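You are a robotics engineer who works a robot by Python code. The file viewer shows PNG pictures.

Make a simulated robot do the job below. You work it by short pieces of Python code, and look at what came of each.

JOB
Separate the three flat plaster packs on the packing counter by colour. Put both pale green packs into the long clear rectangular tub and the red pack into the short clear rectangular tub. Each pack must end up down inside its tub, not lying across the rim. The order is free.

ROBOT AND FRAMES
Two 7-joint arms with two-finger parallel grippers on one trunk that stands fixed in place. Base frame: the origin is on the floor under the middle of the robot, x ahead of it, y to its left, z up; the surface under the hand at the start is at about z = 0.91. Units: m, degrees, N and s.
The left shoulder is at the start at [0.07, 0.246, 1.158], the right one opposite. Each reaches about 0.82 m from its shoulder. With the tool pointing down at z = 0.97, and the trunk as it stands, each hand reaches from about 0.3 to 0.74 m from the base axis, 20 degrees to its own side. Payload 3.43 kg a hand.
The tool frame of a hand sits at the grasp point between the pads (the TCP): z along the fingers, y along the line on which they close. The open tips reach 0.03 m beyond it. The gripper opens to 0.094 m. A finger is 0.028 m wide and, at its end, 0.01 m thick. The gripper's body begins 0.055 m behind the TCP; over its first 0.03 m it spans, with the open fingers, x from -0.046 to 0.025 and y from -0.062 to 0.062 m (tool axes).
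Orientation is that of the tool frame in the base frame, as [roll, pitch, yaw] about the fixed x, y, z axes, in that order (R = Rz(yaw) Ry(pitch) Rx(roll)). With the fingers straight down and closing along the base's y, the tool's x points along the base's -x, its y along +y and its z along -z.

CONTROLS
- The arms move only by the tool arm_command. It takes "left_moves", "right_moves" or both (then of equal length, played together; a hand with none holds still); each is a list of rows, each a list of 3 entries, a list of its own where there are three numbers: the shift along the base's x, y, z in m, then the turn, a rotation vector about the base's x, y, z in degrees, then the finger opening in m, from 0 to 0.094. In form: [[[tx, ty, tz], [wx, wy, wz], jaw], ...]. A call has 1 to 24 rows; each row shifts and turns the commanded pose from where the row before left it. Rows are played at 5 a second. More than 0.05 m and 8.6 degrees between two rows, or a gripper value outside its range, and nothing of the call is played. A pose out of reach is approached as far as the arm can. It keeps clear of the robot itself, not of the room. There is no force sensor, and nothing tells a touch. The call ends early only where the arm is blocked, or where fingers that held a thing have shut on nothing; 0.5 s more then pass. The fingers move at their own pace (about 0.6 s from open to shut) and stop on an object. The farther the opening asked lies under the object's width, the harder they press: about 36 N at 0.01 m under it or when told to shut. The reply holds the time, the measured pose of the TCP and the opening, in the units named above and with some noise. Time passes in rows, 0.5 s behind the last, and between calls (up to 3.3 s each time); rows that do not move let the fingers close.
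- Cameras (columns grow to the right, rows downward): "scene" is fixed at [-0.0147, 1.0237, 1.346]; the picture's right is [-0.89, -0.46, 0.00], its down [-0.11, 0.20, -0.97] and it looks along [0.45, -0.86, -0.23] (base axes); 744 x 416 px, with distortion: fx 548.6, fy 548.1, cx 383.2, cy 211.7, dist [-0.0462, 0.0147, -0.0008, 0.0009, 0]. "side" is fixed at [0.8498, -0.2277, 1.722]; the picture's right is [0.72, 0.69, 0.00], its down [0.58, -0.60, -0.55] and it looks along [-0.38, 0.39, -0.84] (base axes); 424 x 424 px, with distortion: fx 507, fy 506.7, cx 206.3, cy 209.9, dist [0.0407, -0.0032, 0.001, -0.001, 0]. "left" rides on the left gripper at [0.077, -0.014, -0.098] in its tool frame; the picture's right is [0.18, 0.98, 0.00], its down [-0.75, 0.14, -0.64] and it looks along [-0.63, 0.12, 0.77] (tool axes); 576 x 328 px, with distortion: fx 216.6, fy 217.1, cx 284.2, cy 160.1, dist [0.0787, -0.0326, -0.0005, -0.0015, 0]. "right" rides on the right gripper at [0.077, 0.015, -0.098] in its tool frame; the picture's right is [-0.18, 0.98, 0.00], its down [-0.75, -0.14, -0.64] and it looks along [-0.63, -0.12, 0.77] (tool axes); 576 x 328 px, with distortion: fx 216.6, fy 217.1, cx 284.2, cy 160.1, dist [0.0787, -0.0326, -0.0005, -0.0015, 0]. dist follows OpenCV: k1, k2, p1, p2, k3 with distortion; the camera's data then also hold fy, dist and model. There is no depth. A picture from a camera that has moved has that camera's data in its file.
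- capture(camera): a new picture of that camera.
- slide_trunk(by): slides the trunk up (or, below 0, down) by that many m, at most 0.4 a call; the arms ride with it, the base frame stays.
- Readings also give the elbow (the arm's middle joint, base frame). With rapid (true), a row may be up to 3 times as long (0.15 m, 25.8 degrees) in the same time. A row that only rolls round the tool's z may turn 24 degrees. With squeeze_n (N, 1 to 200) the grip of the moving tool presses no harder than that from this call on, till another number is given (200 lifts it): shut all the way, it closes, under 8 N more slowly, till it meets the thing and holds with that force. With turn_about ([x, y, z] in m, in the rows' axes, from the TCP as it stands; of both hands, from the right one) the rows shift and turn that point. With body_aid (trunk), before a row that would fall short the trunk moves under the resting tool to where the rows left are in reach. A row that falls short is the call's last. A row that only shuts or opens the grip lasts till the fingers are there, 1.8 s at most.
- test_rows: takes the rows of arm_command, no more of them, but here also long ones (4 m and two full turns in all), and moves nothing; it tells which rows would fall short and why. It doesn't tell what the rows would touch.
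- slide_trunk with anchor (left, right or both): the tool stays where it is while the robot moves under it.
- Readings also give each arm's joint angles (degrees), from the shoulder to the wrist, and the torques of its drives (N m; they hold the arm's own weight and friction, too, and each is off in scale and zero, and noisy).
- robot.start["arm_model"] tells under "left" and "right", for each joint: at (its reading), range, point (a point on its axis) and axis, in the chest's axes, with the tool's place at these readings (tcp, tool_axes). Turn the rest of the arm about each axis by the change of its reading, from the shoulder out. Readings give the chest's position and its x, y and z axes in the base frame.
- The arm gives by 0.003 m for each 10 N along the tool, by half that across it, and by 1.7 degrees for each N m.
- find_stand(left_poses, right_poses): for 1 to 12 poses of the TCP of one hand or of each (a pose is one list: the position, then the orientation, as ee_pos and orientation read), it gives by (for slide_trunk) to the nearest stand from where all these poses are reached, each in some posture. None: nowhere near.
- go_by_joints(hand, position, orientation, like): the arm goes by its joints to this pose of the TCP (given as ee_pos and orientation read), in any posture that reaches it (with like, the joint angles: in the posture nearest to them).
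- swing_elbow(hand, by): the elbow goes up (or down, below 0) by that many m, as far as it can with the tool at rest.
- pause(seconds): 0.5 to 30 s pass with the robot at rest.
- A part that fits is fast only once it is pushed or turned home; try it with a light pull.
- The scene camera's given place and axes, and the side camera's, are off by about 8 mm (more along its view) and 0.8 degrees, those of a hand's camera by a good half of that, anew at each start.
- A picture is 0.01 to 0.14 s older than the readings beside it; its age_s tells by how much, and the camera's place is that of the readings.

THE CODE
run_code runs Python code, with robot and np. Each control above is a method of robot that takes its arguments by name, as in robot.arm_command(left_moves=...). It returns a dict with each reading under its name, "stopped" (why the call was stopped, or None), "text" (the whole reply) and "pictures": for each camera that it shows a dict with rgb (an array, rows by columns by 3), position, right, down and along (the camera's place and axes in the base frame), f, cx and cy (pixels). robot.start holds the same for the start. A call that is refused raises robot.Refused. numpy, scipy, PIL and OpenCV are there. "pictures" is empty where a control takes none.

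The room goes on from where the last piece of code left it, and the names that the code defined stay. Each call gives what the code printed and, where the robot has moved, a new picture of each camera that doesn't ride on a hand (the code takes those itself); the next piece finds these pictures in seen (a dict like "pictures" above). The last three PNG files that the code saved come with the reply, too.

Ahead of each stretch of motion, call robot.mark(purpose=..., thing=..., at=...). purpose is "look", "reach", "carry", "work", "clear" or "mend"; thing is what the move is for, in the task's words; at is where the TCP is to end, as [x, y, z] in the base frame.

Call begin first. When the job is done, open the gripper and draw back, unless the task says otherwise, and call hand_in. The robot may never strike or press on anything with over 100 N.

Request:
begin()

```text
The code runs in /workdir/runs/start0.
t: 0.0
left_ee_pos: [0.5027, 0.3031, 1.2302]
left_orientation: [180.0, 0.1, -180.0]
left_opening: 0.0939
left_joint angles: [164.0, 23.8, 16.0, 82.5, 6.9, -106.1, 45.0]
left_joint torques: [11.21, -3.08, 5.4, -6.0, -0.04, -0.09, 0.02]
left_elbow: [0.1685, 0.3577, 1.4072]
right_ee_pos: [0.4729, -0.1269, 1.1862]
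right_orientation: [179.9, 0.1, 180.0]
right_opening: 0.0939
right_joint angles: [145.3, 28.9, 55.7, 93.3, 102.1, 106.6, -165.2]
right_joint torques: [13.58, -0.95, 6.25, -5.64, -0.01, -0.01, 0.18]
right_elbow: [0.2342, -0.3664, 1.3675]
trunk travel left (down, up): [-0.738, 0.102]
chest position: [-0.0002, 0.0011, 1.1594]
chest axes: [[1.0, 0.0, -0.0001], [0.0, 1.0, 0.0], [0.0001, 0.0, 1.0]]
at 0 s; pictures: scene, side
```

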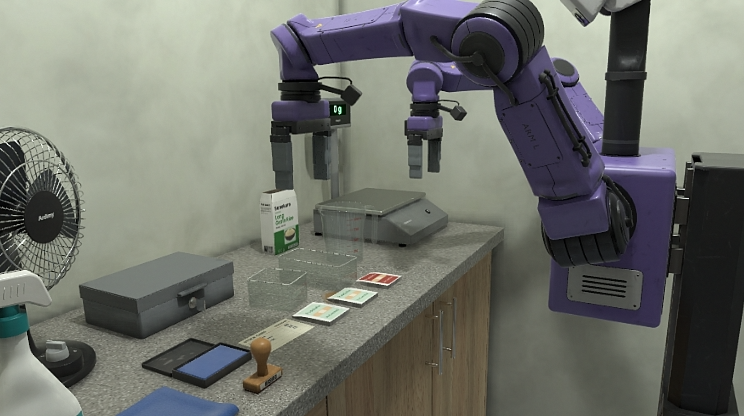

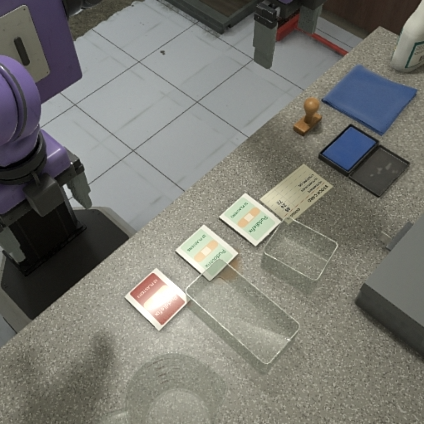

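```python
from PIL import Image
import cv2
print(robot.start.keys())
P={}
for c in ['scene','side','left','right']:
    r=robot.capture(camera=c)
    P[c]=r['pictures'][c]
    print(c,{k:v for k,v in P[c].items() if k!='rgb'})
def up(rgb,s,box=None):
    im=Image.fromarray(np.asarray(rgb).astype(np.uint8))
    if box: im=im.crop(box)
    return im.resize((int(im.width*s),int(im.height*s)),Image.LANCZOS)
up(P['left']['rgb'],2.5).save('l.png'); up(P['right']['rgb'],2.5).save('r.png'); up(P['side']['rgb'],3).save('s.png')
print(robot.start['arm_model'])
```

```text
dict_keys(['stopped', 'text', 't', 'left_ee_pos', 'left_orientation', 'left_opening', 'left_joint angles', 'left_joint torques', 'left_elbow', 'right_ee_pos', 'right_orientation', 'right_opening', 'right_joint angles', 'right_joint torques', 'right_elbow', 'trunk travel left (down, up)', 'chest position', 'chest axes', 'pictures', 'arm_model'])
scene {'position': array([-0.0147,  1.0237,  1.346 ]), 'right': array([-0.8853, -0.4649,  0.    ]), 'down': array([-0.1051,  0.2002, -0.9741]), 'along': array([ 0.4529, -0.8624, -0.2261]), 'f': 548.6, 'cx': 383.2, 'cy': 211.7, 'fy': 548.1, 'dist': array([-0.0462,  0.0147, -0.0008,  0.0009,  0.    ]), 'model': 'radial', 'age_s': 0.128}
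side {'position': array([ 0.8498, -0.2277,  1.722 ]), 'right': array([0.7212, 0.6927, 0.    ]), 'down': array([ 0.5801, -0.6039, -0.5466]), 'along': array([-0.3786,  0.3942, -0.8374]), 'f': 507.0, 'cx': 206.3, 'cy': 209.9, 'fy': 506.7, 'dist': array([ 0.0407, -0.0032,  0.001 , -0.001 ,  0.    ]), 'model': 'radial', 'age_s': 0.133}
left {'position': array([0.4245, 0.2872, 1.3297]), 'right': array([-0.1838,  0.983 , -0.0018]), 'down': array([0.7534, 0.1419, 0.6421]), 'along': array([ 0.6314,  0.1167, -0.7666]), 'f': 216.6, 'cx': 284.2, 'cy': 160.1, 'fy': 217.1, 'dist': array([ 0.0787, -0.0326, -0.0005, -0.0015,  0.    ]), 'model': 'radial', 'age_s': 0.115}
right {'position': array([ 0.3969, -0.113 ,  1.2848]), 'right': array([0.1851, 0.9827, 0.    ]), 'down': array([ 0.754 , -0.142 ,  0.6412]), 'along': array([ 0.6301, -0.1187, -0.7673]), 'f': 216.6, 'cx': 284.2, 'cy': 160.1, 'fy': 217.1, 'dist': array([ 0.0787, -0.0326, -0.0005, -0.0015,  0.    ]), 'model': 'radial', 'age_s': 0.122}
{'left': {'at': [163.99, 23.81, 15.99, 82.47, 6.91, -106.1, 45.01], 'range': [[-66.0, 170.0], [-23.0, 147.0], [-147.0, 147.0], [2.0, 144.0], [-164.0, 164.0], [-164.0, 164.0], [-172.0, 172.0]], 'point': [[0.0698, 0.177, 0.0001], [0.0698, 0.2462, 0.0001], [0.0918, 0.2813, 0.0765], [0.1712, 0.3556, 0.25], [0.2797, 0.3474, 0.2721], [0.5025, 0.3026, 0.2626], [0.5026, 0.3026, 0.2076]], 'axis': [[0.0, -1.0, 0.0], [-0.9612, 0.0, 0.2757], [-0.2522, -0.4037, -0.8794], [0.1578, 0.8795, -0.449], [-0.9795, 0.197, 0.0416], [-0.6126, -0.6124, 0.4997], [-0.0007, 0.0, 1.0]], 'slides': [False, False, False, False, False, False, False], 'tcp': [0.5027, 0.3026, 0.0726], 'tool_axes': [[-1.0, -0.0003, -0.0007], [-0.0003, 1.0, 0.0], [0.0007, 0.0, -1.0]]}, 'right': {'at': [145.25, 28.89, 55.72, 93.29, 102.13, 106.63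, -165.22], 'range': [[-66.0, 170.0], [-23.0, 147.0], [-147.0, 147.0], [2.0, 144.0], [-164.0, 164.0], [-164.0, 164.0], [-172.0, 172.0]], 'point': [[0.0698, -0.1771, 0.0001], [0.0698, -0.2463, 0.0001], [0.1132, -0.2883, 0.0626], [0.2348, -0.3648, 0.2086], [0.3214, -0.2976, 0.2262], [0.4717, -0.127, 0.2185], [0.4717, -0.1269, 0.1635]], 'axis': [[0.0, -1.0, 0.0], [0.8217, 0.0, -0.5699], [0.4989, -0.4832, 0.7194], [-0.5239, 0.4931, 0.6945], [0.6606, 0.75, -0.0342], [-0.2201, 0.8381, -0.4992], [0.0005, 0.0013, -1.0]], 'slides': [False, False, False, False, False, False, False], 'tcp': [0.4718, -0.1268, 0.0285], 'tool_axes': [[-1.0, 0.0007, -0.0005], [0.0007, 1.0, 0.0013], [0.0005, 0.0013, -1.0]]}}
at 0 s; pictures: l.png, r.png, s.png
```

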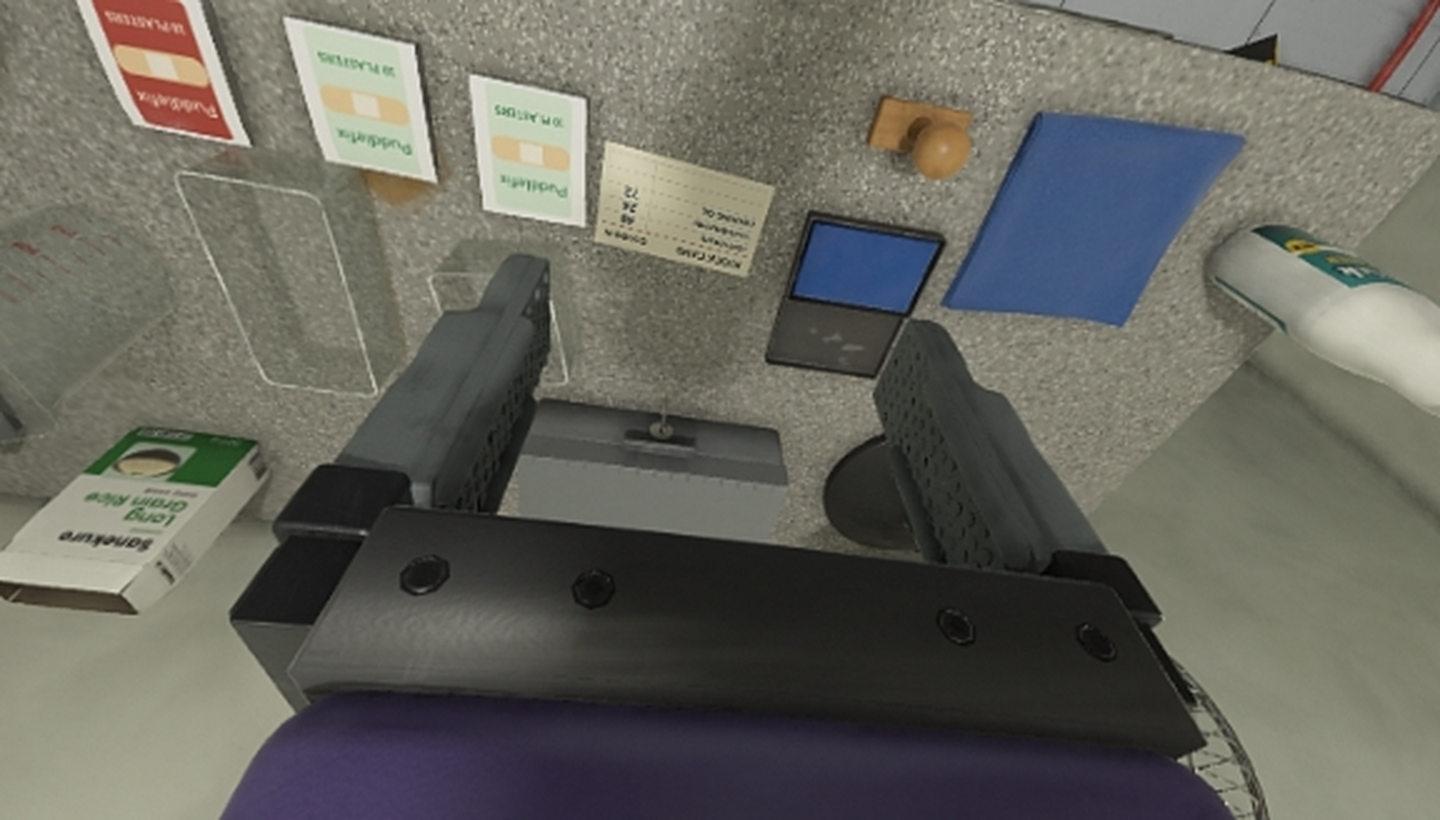

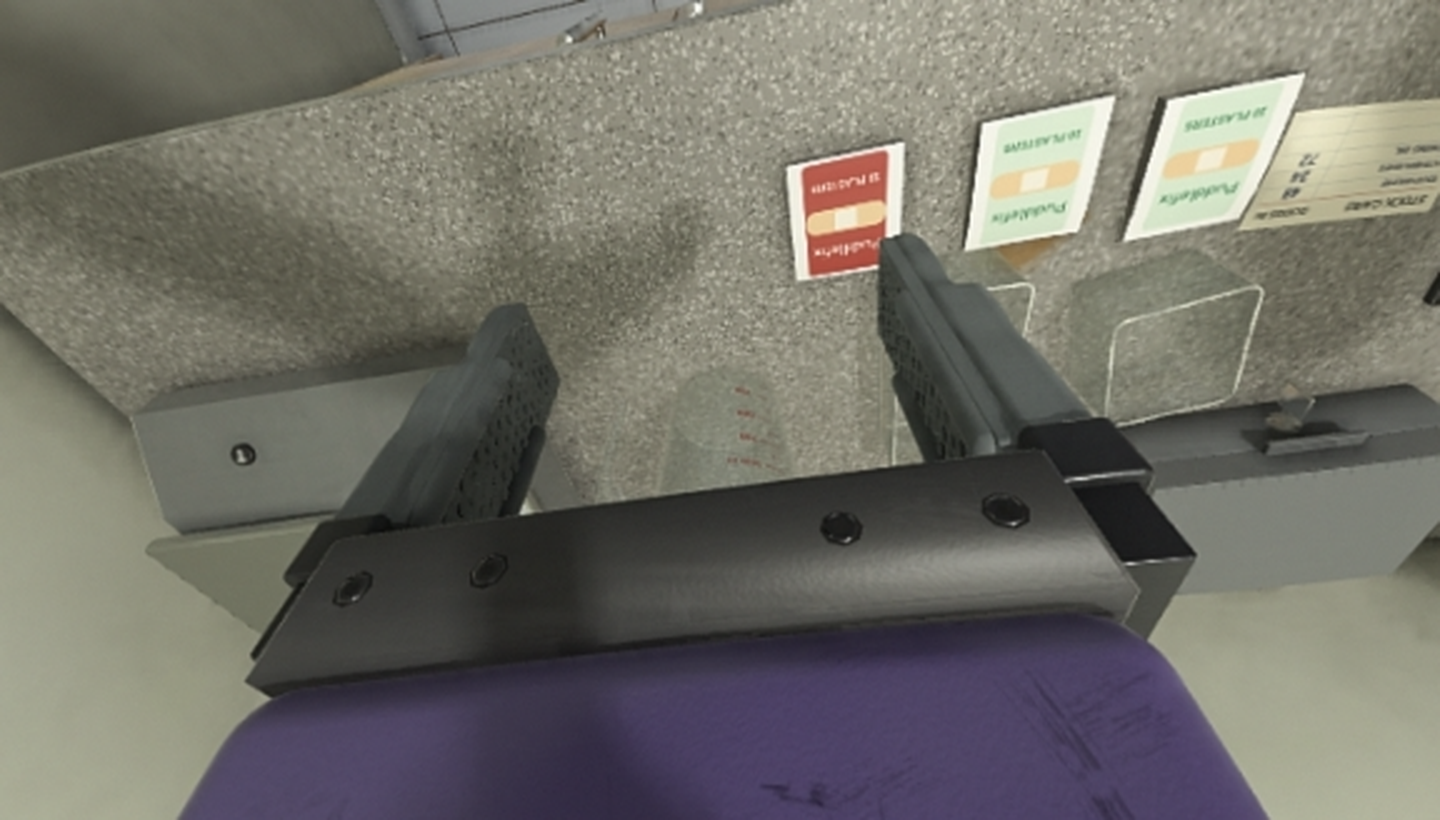

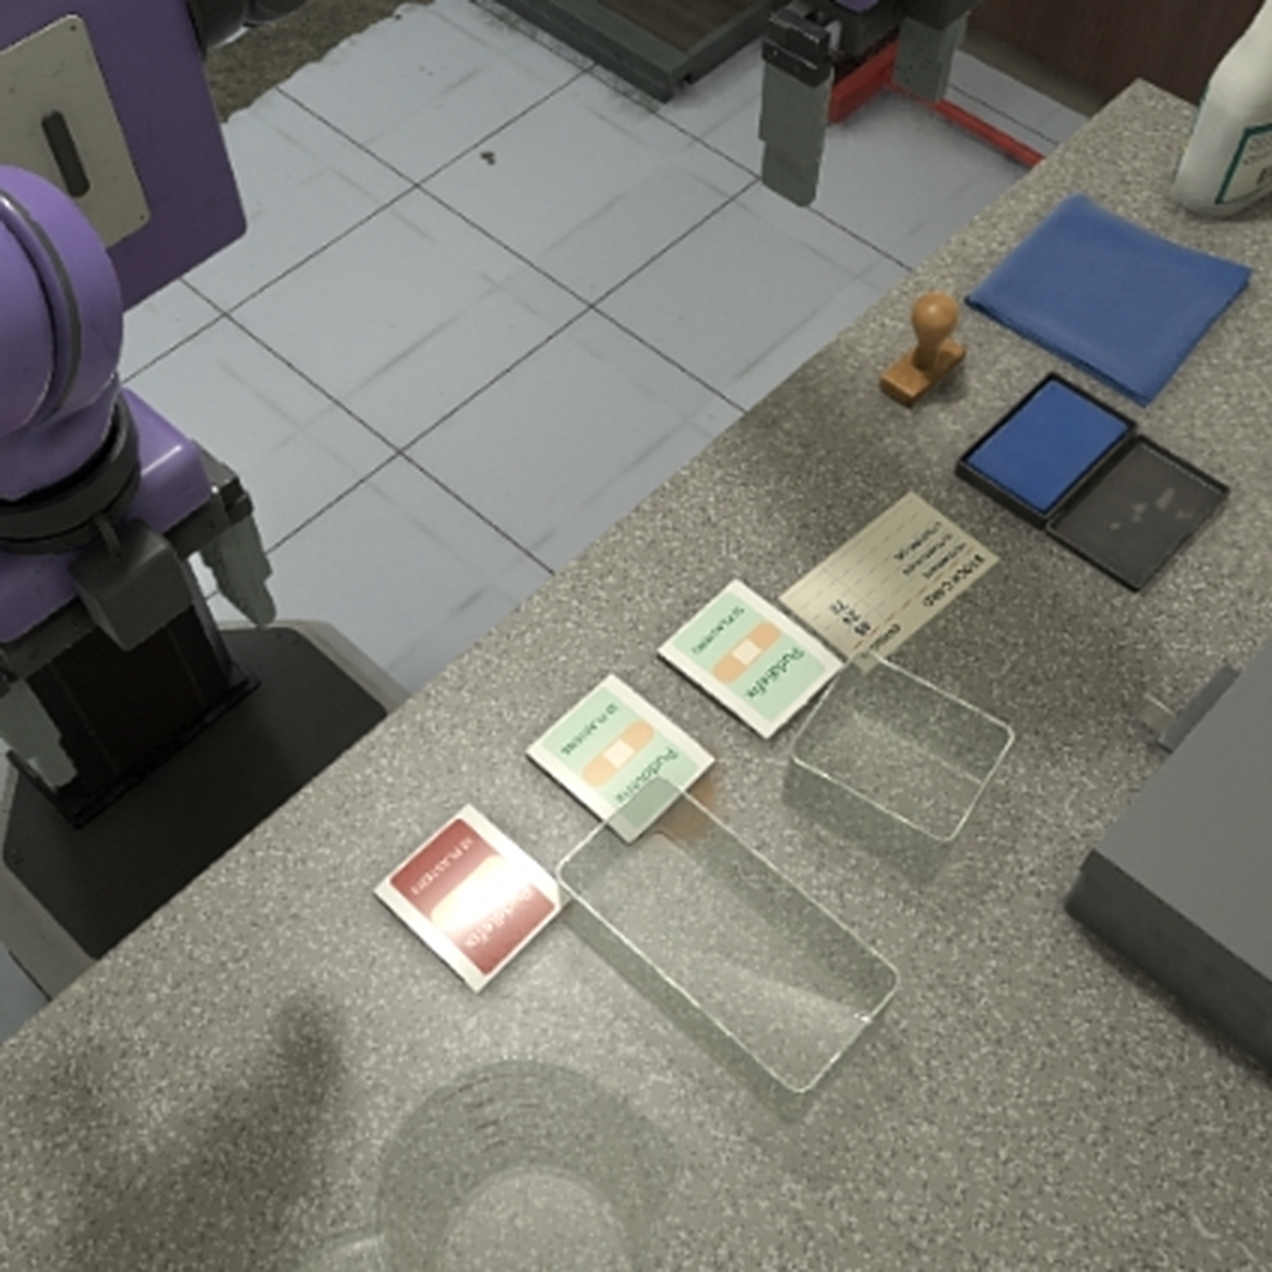

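```python
def avg(c,n=6):
    L=[robot.capture(camera=c)['pictures'][c] for _ in range(n)]
    p=dict(L[0]); p['rgb']=np.mean([np.asarray(l['rgb']).astype(float) for l in L],0)
    for k in ['position','right','down','along']: p[k]=np.mean([l[k] for l in L],0)
    return p
P={c:avg(c) for c in ['scene','side','left','right']}
from PIL import ImageDraw
def crop(p,box,s,name,step=10,pts=None):
    im=up(p['rgb'],s,box); d=ImageDraw.Draw(im)
    for x in range((box[0]//step+1)*step,box[2],step):
        X=(x-box[0]+.5)*s; d.line([(X,0),(X,8)],fill=(255,255,0)); d.text((X-8,9),str(x),fill=(255,255,0))
    for y in range((box[1]//step+1)*step,box[3],step):
        Y=(y-box[1]+.5)*s; d.line([(0,Y),(8,Y)],fill=(255,255,0)); d.text((10,Y-5),str(y),fill=(255,255,0))
    if pts is not None:
        for q in pts:
            X=(q[0]-box[0]+.5)*s;Y=(q[1]-box[1]+.5)*s
            d.ellipse([X-2,Y-2,X+2,Y+2],outline=(255,0,255))
    im.save(name)
crop(P['scene'],(230,230,420,340),8,'a.png')
crop(P['side'],(110,180,350,390),6,'b.png')
crop(P['left'],(20,0,250,170),6,'c.png')
```

```text
at 0 s; pictures: a.png, b.png, c.png
```

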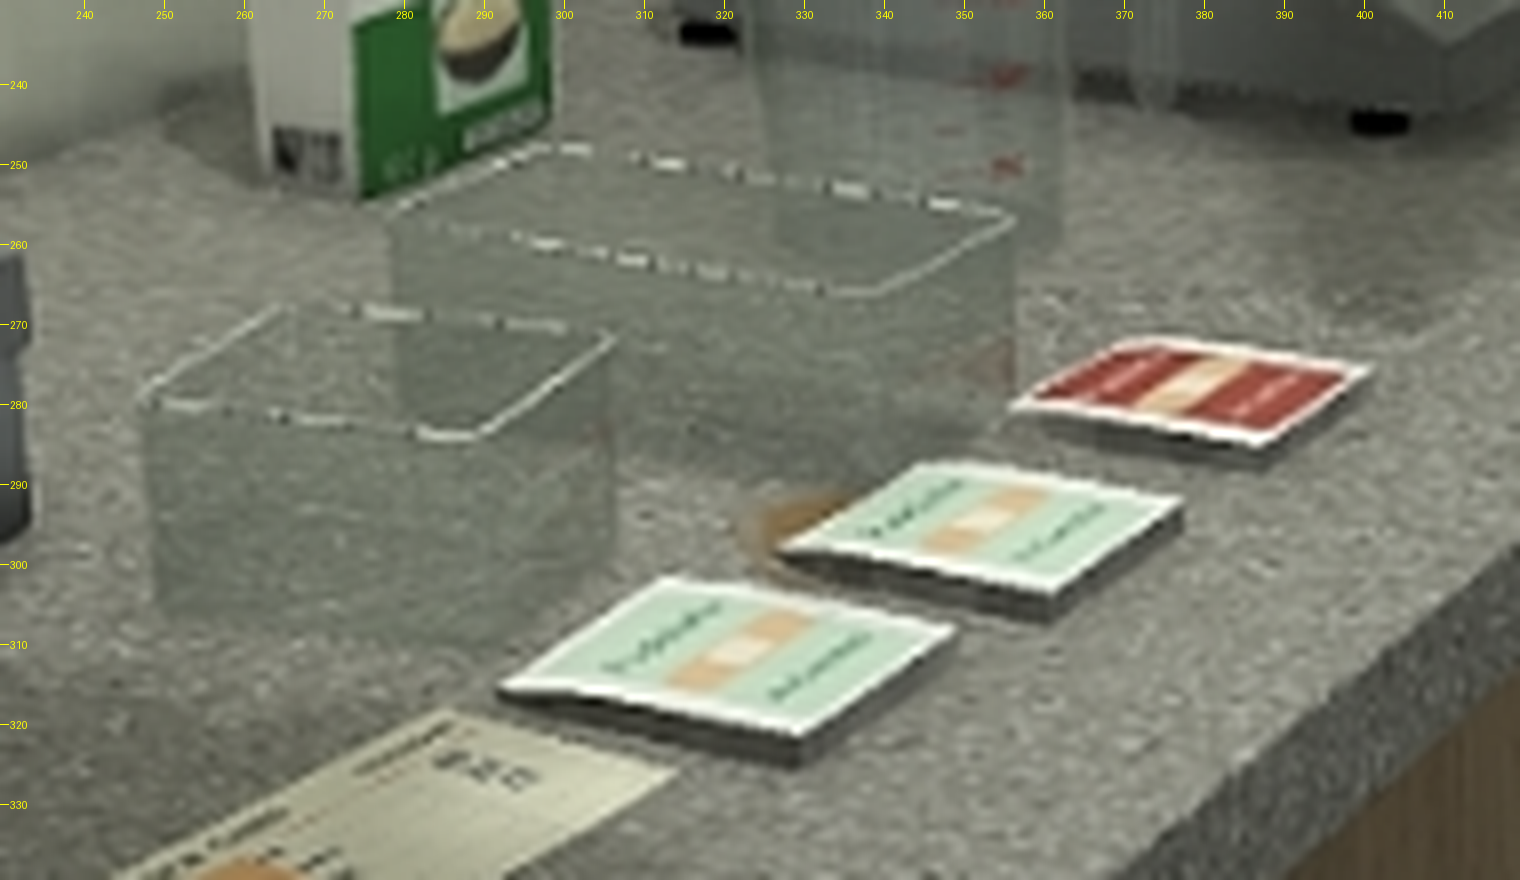

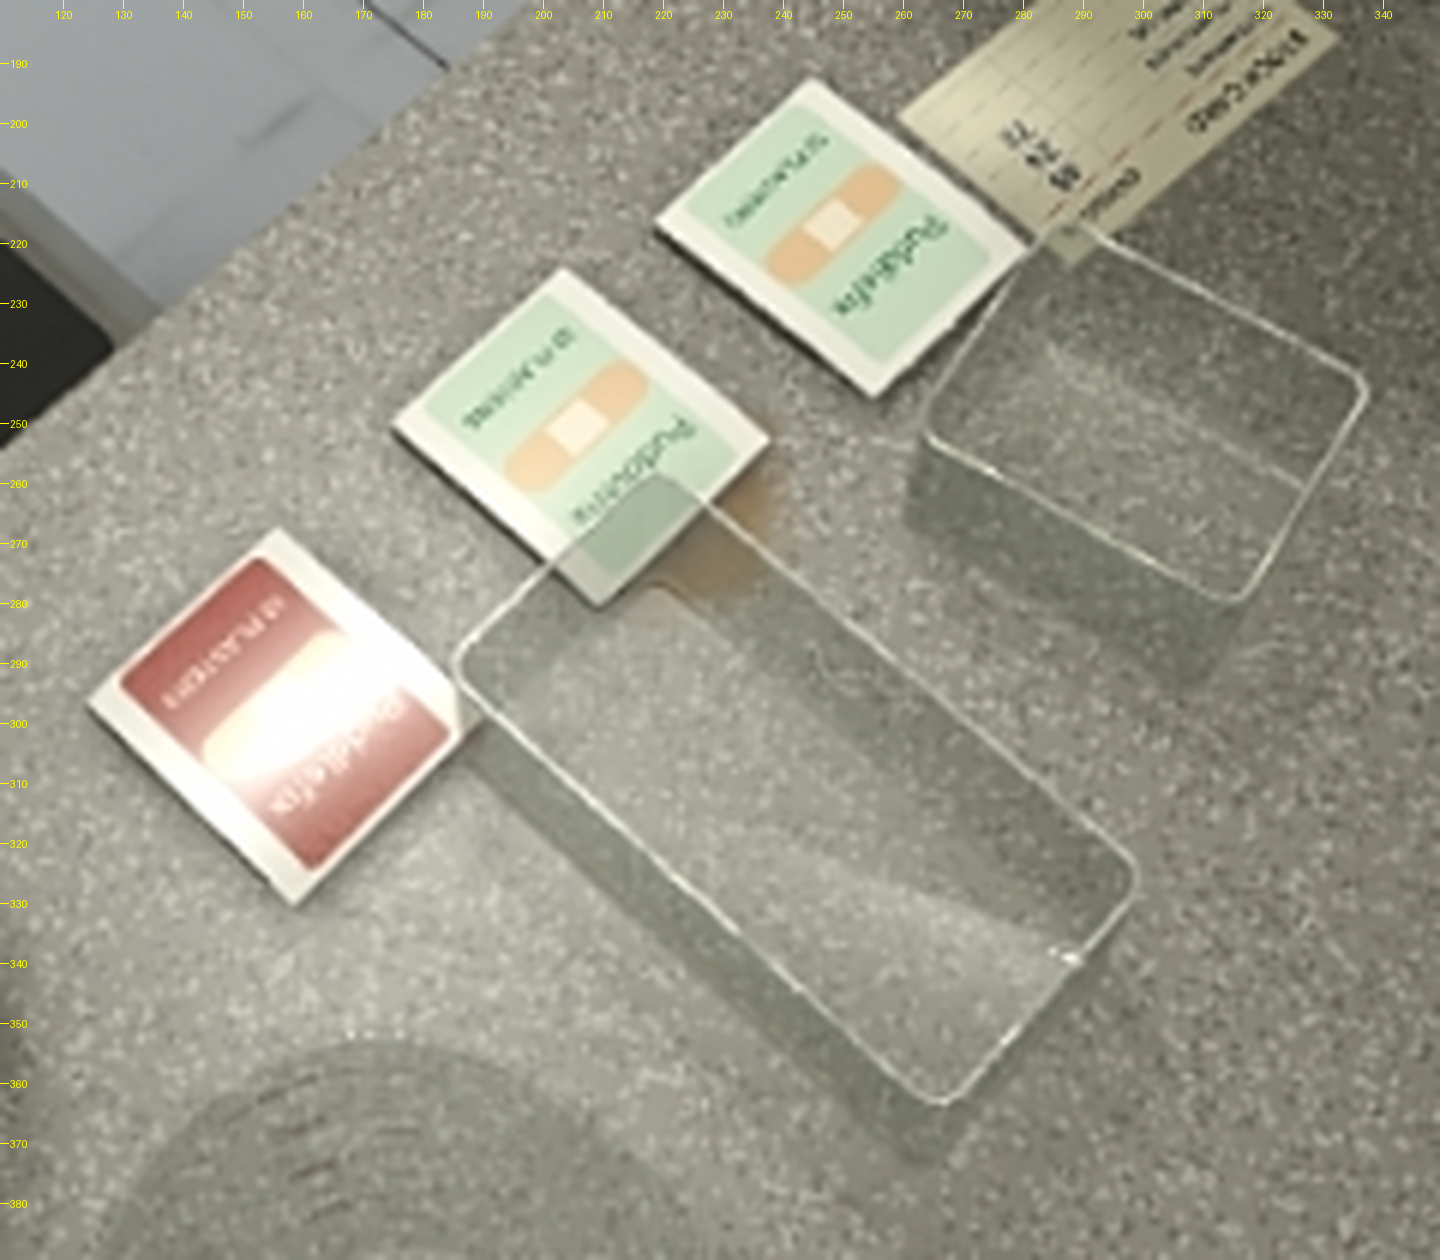

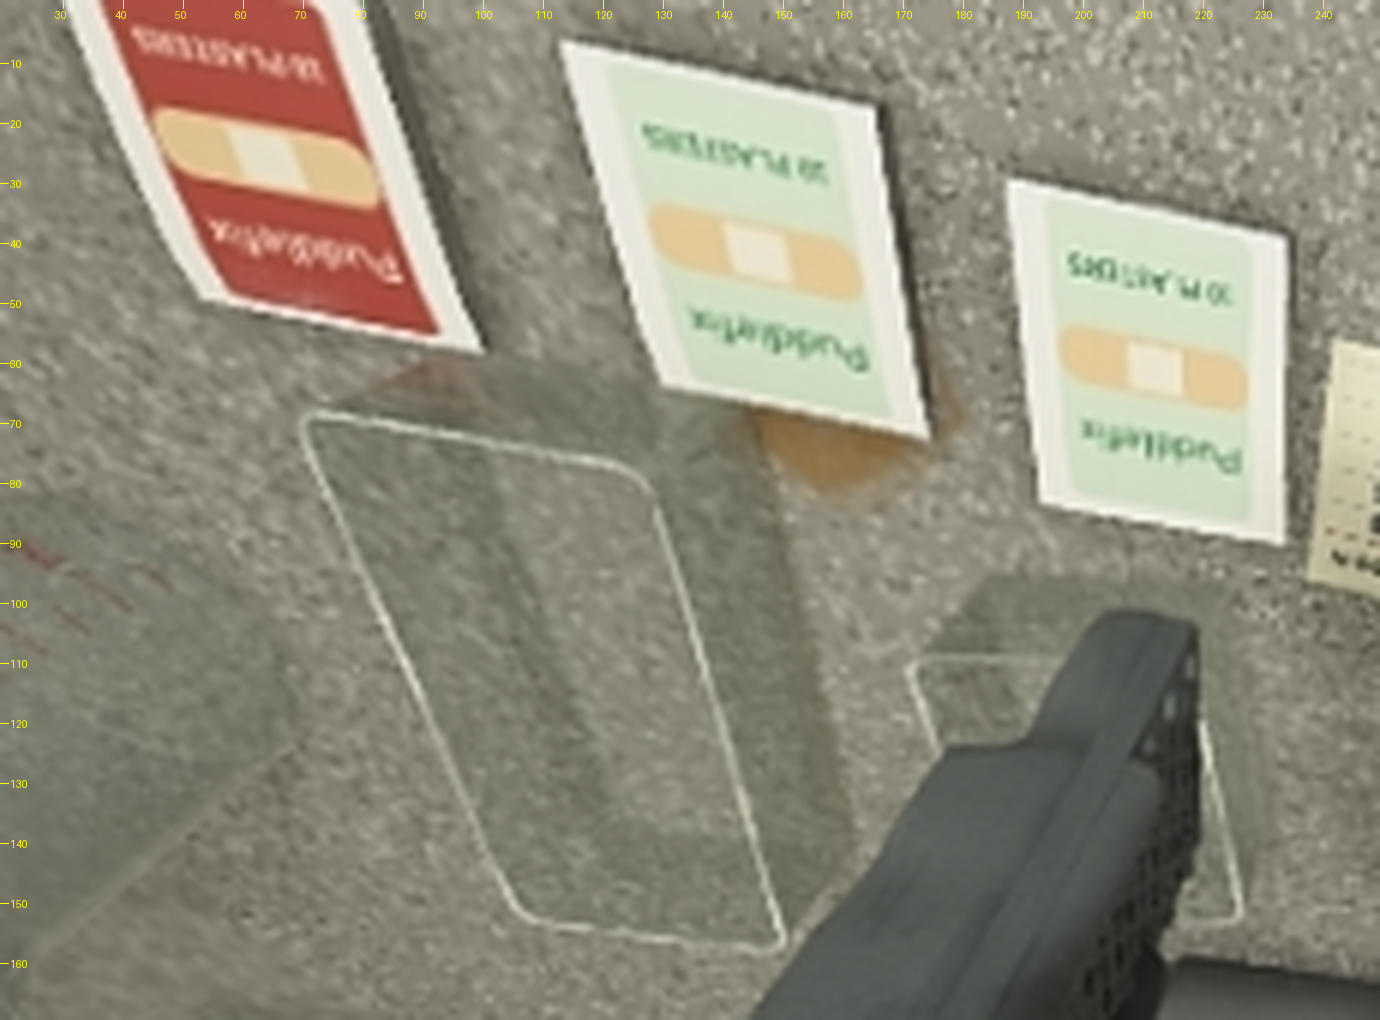

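```python
crop(P['right'],(300,15,540,185),6,'d.png')
```

```text
at 0 s; pictures: d.png
```

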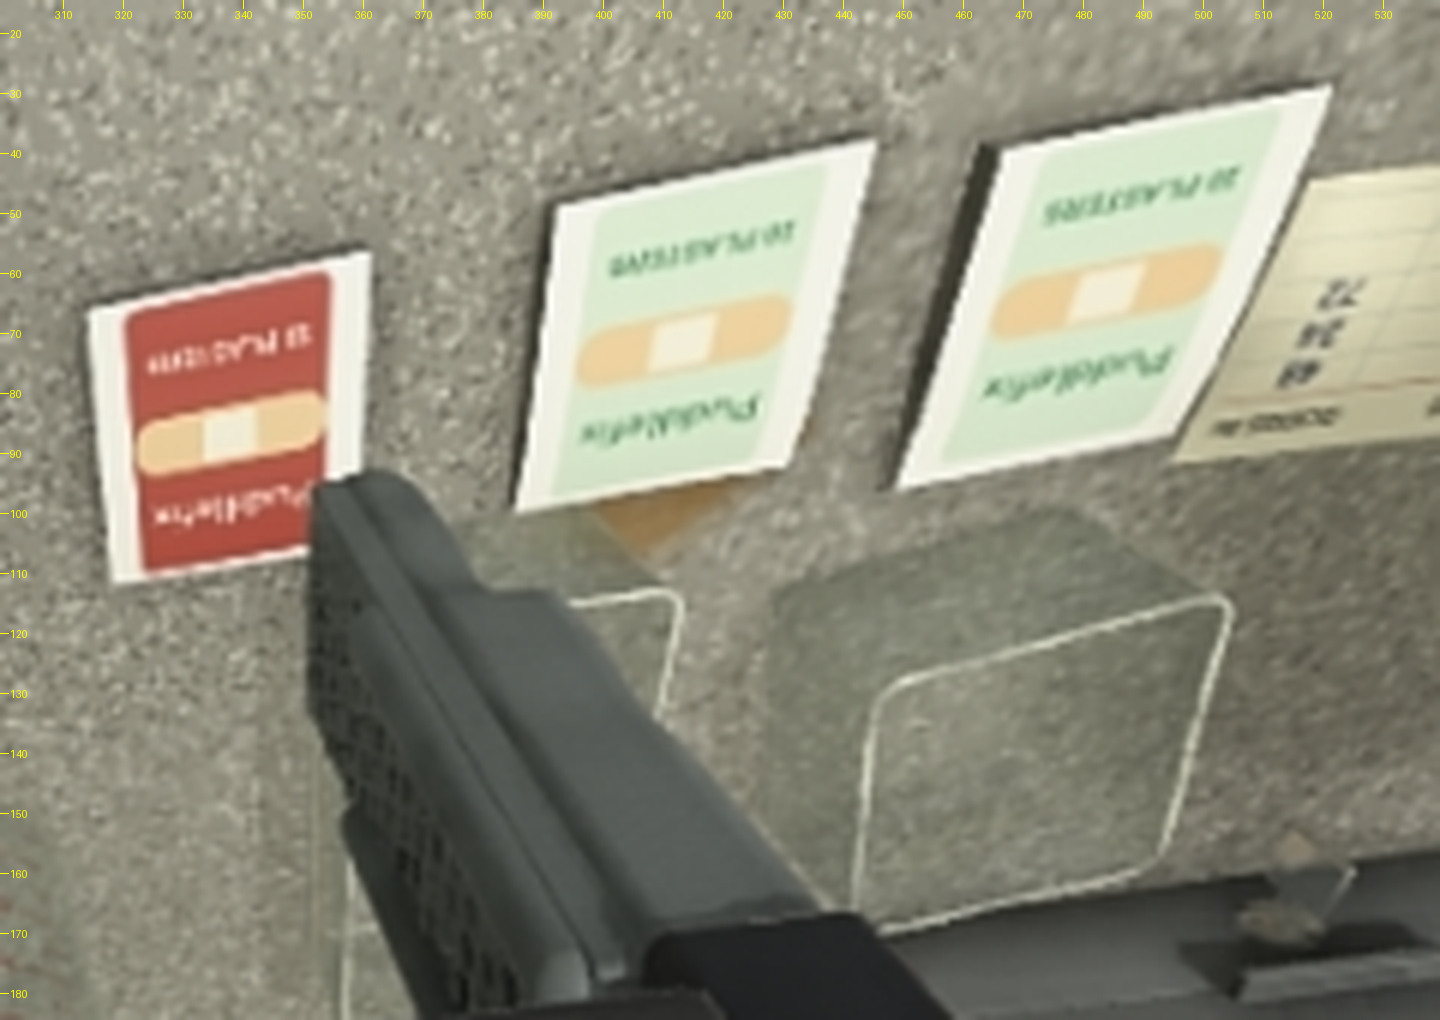

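```python
from scipy.optimize import least_squares
from scipy.spatial.transform import Rotation as Ro
def camR(p): 
    R=np.array([p['right'],p['down'],p['along']]); U,_,V=np.linalg.svd(R); return U@V
def K(p): return np.array([[p['f'],0,p['cx']],[0,p['fy'],p['cy']],[0,0,1.]])
def pose(p,d=None):
    R=camR(p); c=np.array(p['position'],float)
    if d is not None:
        c=c+R.T@d[:3]; R=Ro.from_rotvec(d[3:]).as_matrix()@R
    return R,c
def proj(p,X,d=None):
    R,c=pose(p,d); Y=(np.atleast_2d(X)-c)@R.T
    return cv2.projectPoints(Y,np.zeros(3),np.zeros(3),K(p),np.array(p['dist'],float))[0][:,0]
def ray(p,uv,d=None):
    R,c=pose(p,d)
    n=cv2.undistortPointsIter(np.array([[uv]],float),K(p),np.array(p['dist'],float),None,None,(3,100,1e-9))[0,0]
    v=R.T@np.array([n[0],n[1],1]); return c,v/np.linalg.norm(v)
def onz(p,uv,z,d=None):
    c,v=ray(p,uv,d); return c+v*(z-c[2])/v[2]
raw={'side':((110,180),6,dict(Rnr=(88,703),Rnl=(278,527),Rfr=(294,907),Rfl=(485,716),Anr=(391,425),Anl=(564,266),Afr=(597,606),Afl=(770,439),Bnr=(654,221),Bnl=(813,77),Bfr=(873,398),Bfl=(1030,246),Cnr=(898,117),Cfr=(1068,270),Lnr=(445,668),Lnl=(660,462),Lfl=(1150,872),Lfr=(940,1117),Snr=(915,432),Snl=(1065,215),Sfl=(1377,383),Sfr=(1240,610))),
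'scene':((230,230),8,dict(Rnr=(1377,367),Rnl=(1260,446),Rfl=(1007,407),Rfr=(1135,338),Anr=(1186,498),Anl=(1053,592),Afl=(775,547),Afr=(925,462),Bnr=(958,627),Bnl=(801,736),Bfl=(495,688),Bfr=(662,577),Cnr=(680,771),Cfr=(447,707),Lnr=(1030,213),Lnl=(870,298),Lfl=(375,217),Lfr=(545,145),Snr=(625,334),Snl=(475,439),Sfl=(125,400),Sfr=(285,303))),
'left':((20,0),6,dict(Rfr=(201,297),Rfl=(486,353),Anr=(560,40),Anl=(875,107),Afr=(662,385),Afl=(931,440),Bnr=(1006,179),Bnl=(1288,238),Bfr=(1040,502),Bfl=(1285,545),Cnr=(1335,339),Cfr=(1308,579),Lnr=(297,410),Lnl=(645,468),Lfl=(788,951),Lfr=(520,921),Snr=(905,658),Sfl=(1245,920))),
'right':((300,15),6,dict(Rnr=(87,310),Rnl=(371,251),Rfr=(112,584),Anr=(556,206),Anl=(877,139),Afr=(515,513),Afl=(786,466),Bnr=(1002,150),Bnl=(1333,85),Bfr=(894,490),Bfl=(1175,434),Cnr=(1310,180),Cfr=(1168,464),Snr=(878,690),Snl=(1237,590),Sfl=(1160,865),Sfr=(850,940)))}
obs=[]
def addobs(cam,p,o,s,D,w=1):
    for k,v in D.items(): obs.append((cam,p,k,np.array([o[0]+v[0]/s-.5,o[1]+v[1]/s-.5]),w))
for c,(o,s,D) in raw.items(): addobs(c,P[c],o,s,D)
cams=['scene','side','left','right']
def BA(verbose=True):
    names=sorted({o[2] for o in obs})
    def f(x):
        d={c:x[6*i:6*i+6] for i,c in enumerate(cams)}; X=x[24:].reshape(-1,3)
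        r=[]
        for c,p,k,uv,w in obs: r+=list((proj(p,X[names.index(k)],d[c])[0]-uv)/(0.8 if k[0] in 'LS' else 0.5)*w)
        for c in cams:
            s=1 if c in('scene','side') else .55
            r+=list(d[c][:3]/(.005*s))+list(d[c][3:]/(np.radians(.5)*s))
        return np.array(r)
    x0=np.r_[np.zeros(24),np.tile([.5,.1,.92],len(names))]
    s=least_squares(f,x0,loss='soft_l1',x_scale=.01)
    D={c:s.x[6*i:6*i+6] for i,c in enumerate(cams)}; X=dict(zip(names,s.x[24:].reshape(-1,3)))
    if verbose:
        for c in cams: print(c,np.round(D[c][:3]*1000,1),np.round(np.degrees(D[c][3:]),2))
        for k in names: print(k,np.round(X[k],4))
        print('rms',np.sqrt(np.mean(s.fun**2)))
    return D,X
D,X=BA()
def summ(X,o):
    a={k:X[o+k] for k in ['nr','nl','fr','fl']}
    c=np.mean(list(a.values()),0); u=(a['fr']+a['fl']-a['nr']-a['nl'])/2; v=(a['nl']+a['fl']-a['nr']-a['fr'])/2
    print(o,'c',c.round(4),'len',np.linalg.norm(u).round(4),'wid',np.linalg.norm(v).round(4),'yaw',np.degrees(np.arctan2(u[1],u[0])).round(1),np.degrees(np.arctan2(-v[0],v[1])).round(1))
for o in 'RABLS': summ(X,o)
```

```text
scene [ 3.4  0.2 -4.9] [-0.42  0.05 -0.48]
side [-0.6  2.6  3.6] [ 0.78  0.04 -0.26]
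left [-2.2 -0.3  1.3] [ 0.    0.13 -0.07]
right [ 1.5  1.7 -1.7] [-0.17 -0.25 -0.07]
Afl [0.5995 0.112  0.9135]
Afr [0.599  0.0378 0.913 ]
Anl [0.5144 0.1117 0.916 ]
Anr [0.5149 0.0371 0.9158]
Bfl [0.6124 0.218  0.9115]
Bfr [0.6127 0.1433 0.9143]
Bnl [0.5231 0.2172 0.9158]
Bnr [0.5237 0.1429 0.9159]
Cfr [0.6245 0.2238 0.9062]
Cnr [0.5492 0.2298 0.9063]
Lfl [0.7683 0.063  0.9685]
Lfr [ 0.7694 -0.0207  0.9685]
Lnl [0.5991 0.0618 0.9691]
Lnr [ 0.5998 -0.021   0.969 ]
Rfl [ 0.5994 -0.0084  0.9138]
Rfr [ 0.5994 -0.0829  0.912 ]
Rnl [ 0.5157 -0.0086  0.9159]
Rnr [ 0.516  -0.0829  0.9155]
Sfl [0.7263 0.2185 0.9685]
Sfr [0.7415 0.1366 0.9686]
Snl [0.6289 0.2013 0.9682]
Snr [0.6431 0.1185 0.9686]
rms 0.4343152809009495
R c [ 0.5576 -0.0457  0.9143] len 0.0837 wid 0.0743 yaw 0.1 0.1
A c [0.5569 0.0747 0.9146] len 0.0847 wid 0.0744 yaw 0.4 -0.0
B c [0.568  0.1803 0.9144] len 0.0892 wid 0.0745 yaw 0.4 0.4
L c [0.6841 0.0208 0.9688] len 0.1694 wid 0.0832 yaw 0.3 0.7
S c [0.685  0.1687 0.9685] len 0.0995 wid 0.0837 yaw 10.2 10.1
at 0 s; pictures: none, as the robot has not moved
```

```python
crop(P['scene'],(250,60,480,270),6,'a.png')
crop(P['side'],(230,0,350,90),10,'b.png')
crop(P['side'],(0,100,130,290),7,'c.png')
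def Rtool(tilt=0,yaw=0):
    R0=np.diag([-1.,1,-1])
    return Ro.from_euler('z',yaw,degrees=True).as_matrix()@Ro.from_euler('y',-tilt,degrees=True).as_matrix()@R0
def eul(R): return Ro.from_matrix(R).as_euler('xyz',degrees=True)
def Rof(e): return Ro.from_euler('xyz',e,degrees=True).as_matrix()
def longrows(p,R,W):
    rows=[]
    for q,Q,j in W:
        rows.append([list(map(float,np.array(q)-p)),list(map(float,Ro.from_matrix(Q@R.T).as_rotvec(degrees=True))),j]); p=np.array(q);R=Q
    return rows
p0=np.array(robot.start['left_ee_pos']);R0=Rof(robot.start['left_orientation'])
W=[([.592,.18,1.0],Rtool(),.094),([.592,.18,.938],Rtool(),.094),([.592,.18,1.03],Rtool(),.094),([.69,.02,1.06],Rtool(50),.094),([.69,.02,1.0],Rtool(50),.094),([.69,.02,1.03],Rtool(50),.094),
([.578,.075,1.03],Rtool(),.094),([.578,.075,.938],Rtool(),.094),([.578,.075,1.03],Rtool(),.094),([.63,.02,1.06],Rtool(50),.094),([.63,.02,1.0],Rtool(50),.094),([.63,.02,1.03],Rtool(50),.094),
([.578,-.046,1.03],Rtool(),.094),([.578,-.046,.938],Rtool(),.094),([.578,-.046,1.03],Rtool(),.094),([.665,.165,1.06],Rtool(50,10),.094),([.665,.165,1.0],Rtool(50,10),.094)]
print(robot.test_rows(left_moves=longrows(p0,R0,W))['text'])
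```

```text
every row is in reach
at 0 s; pictures: scene, side, a.png, b.png, c.png
```

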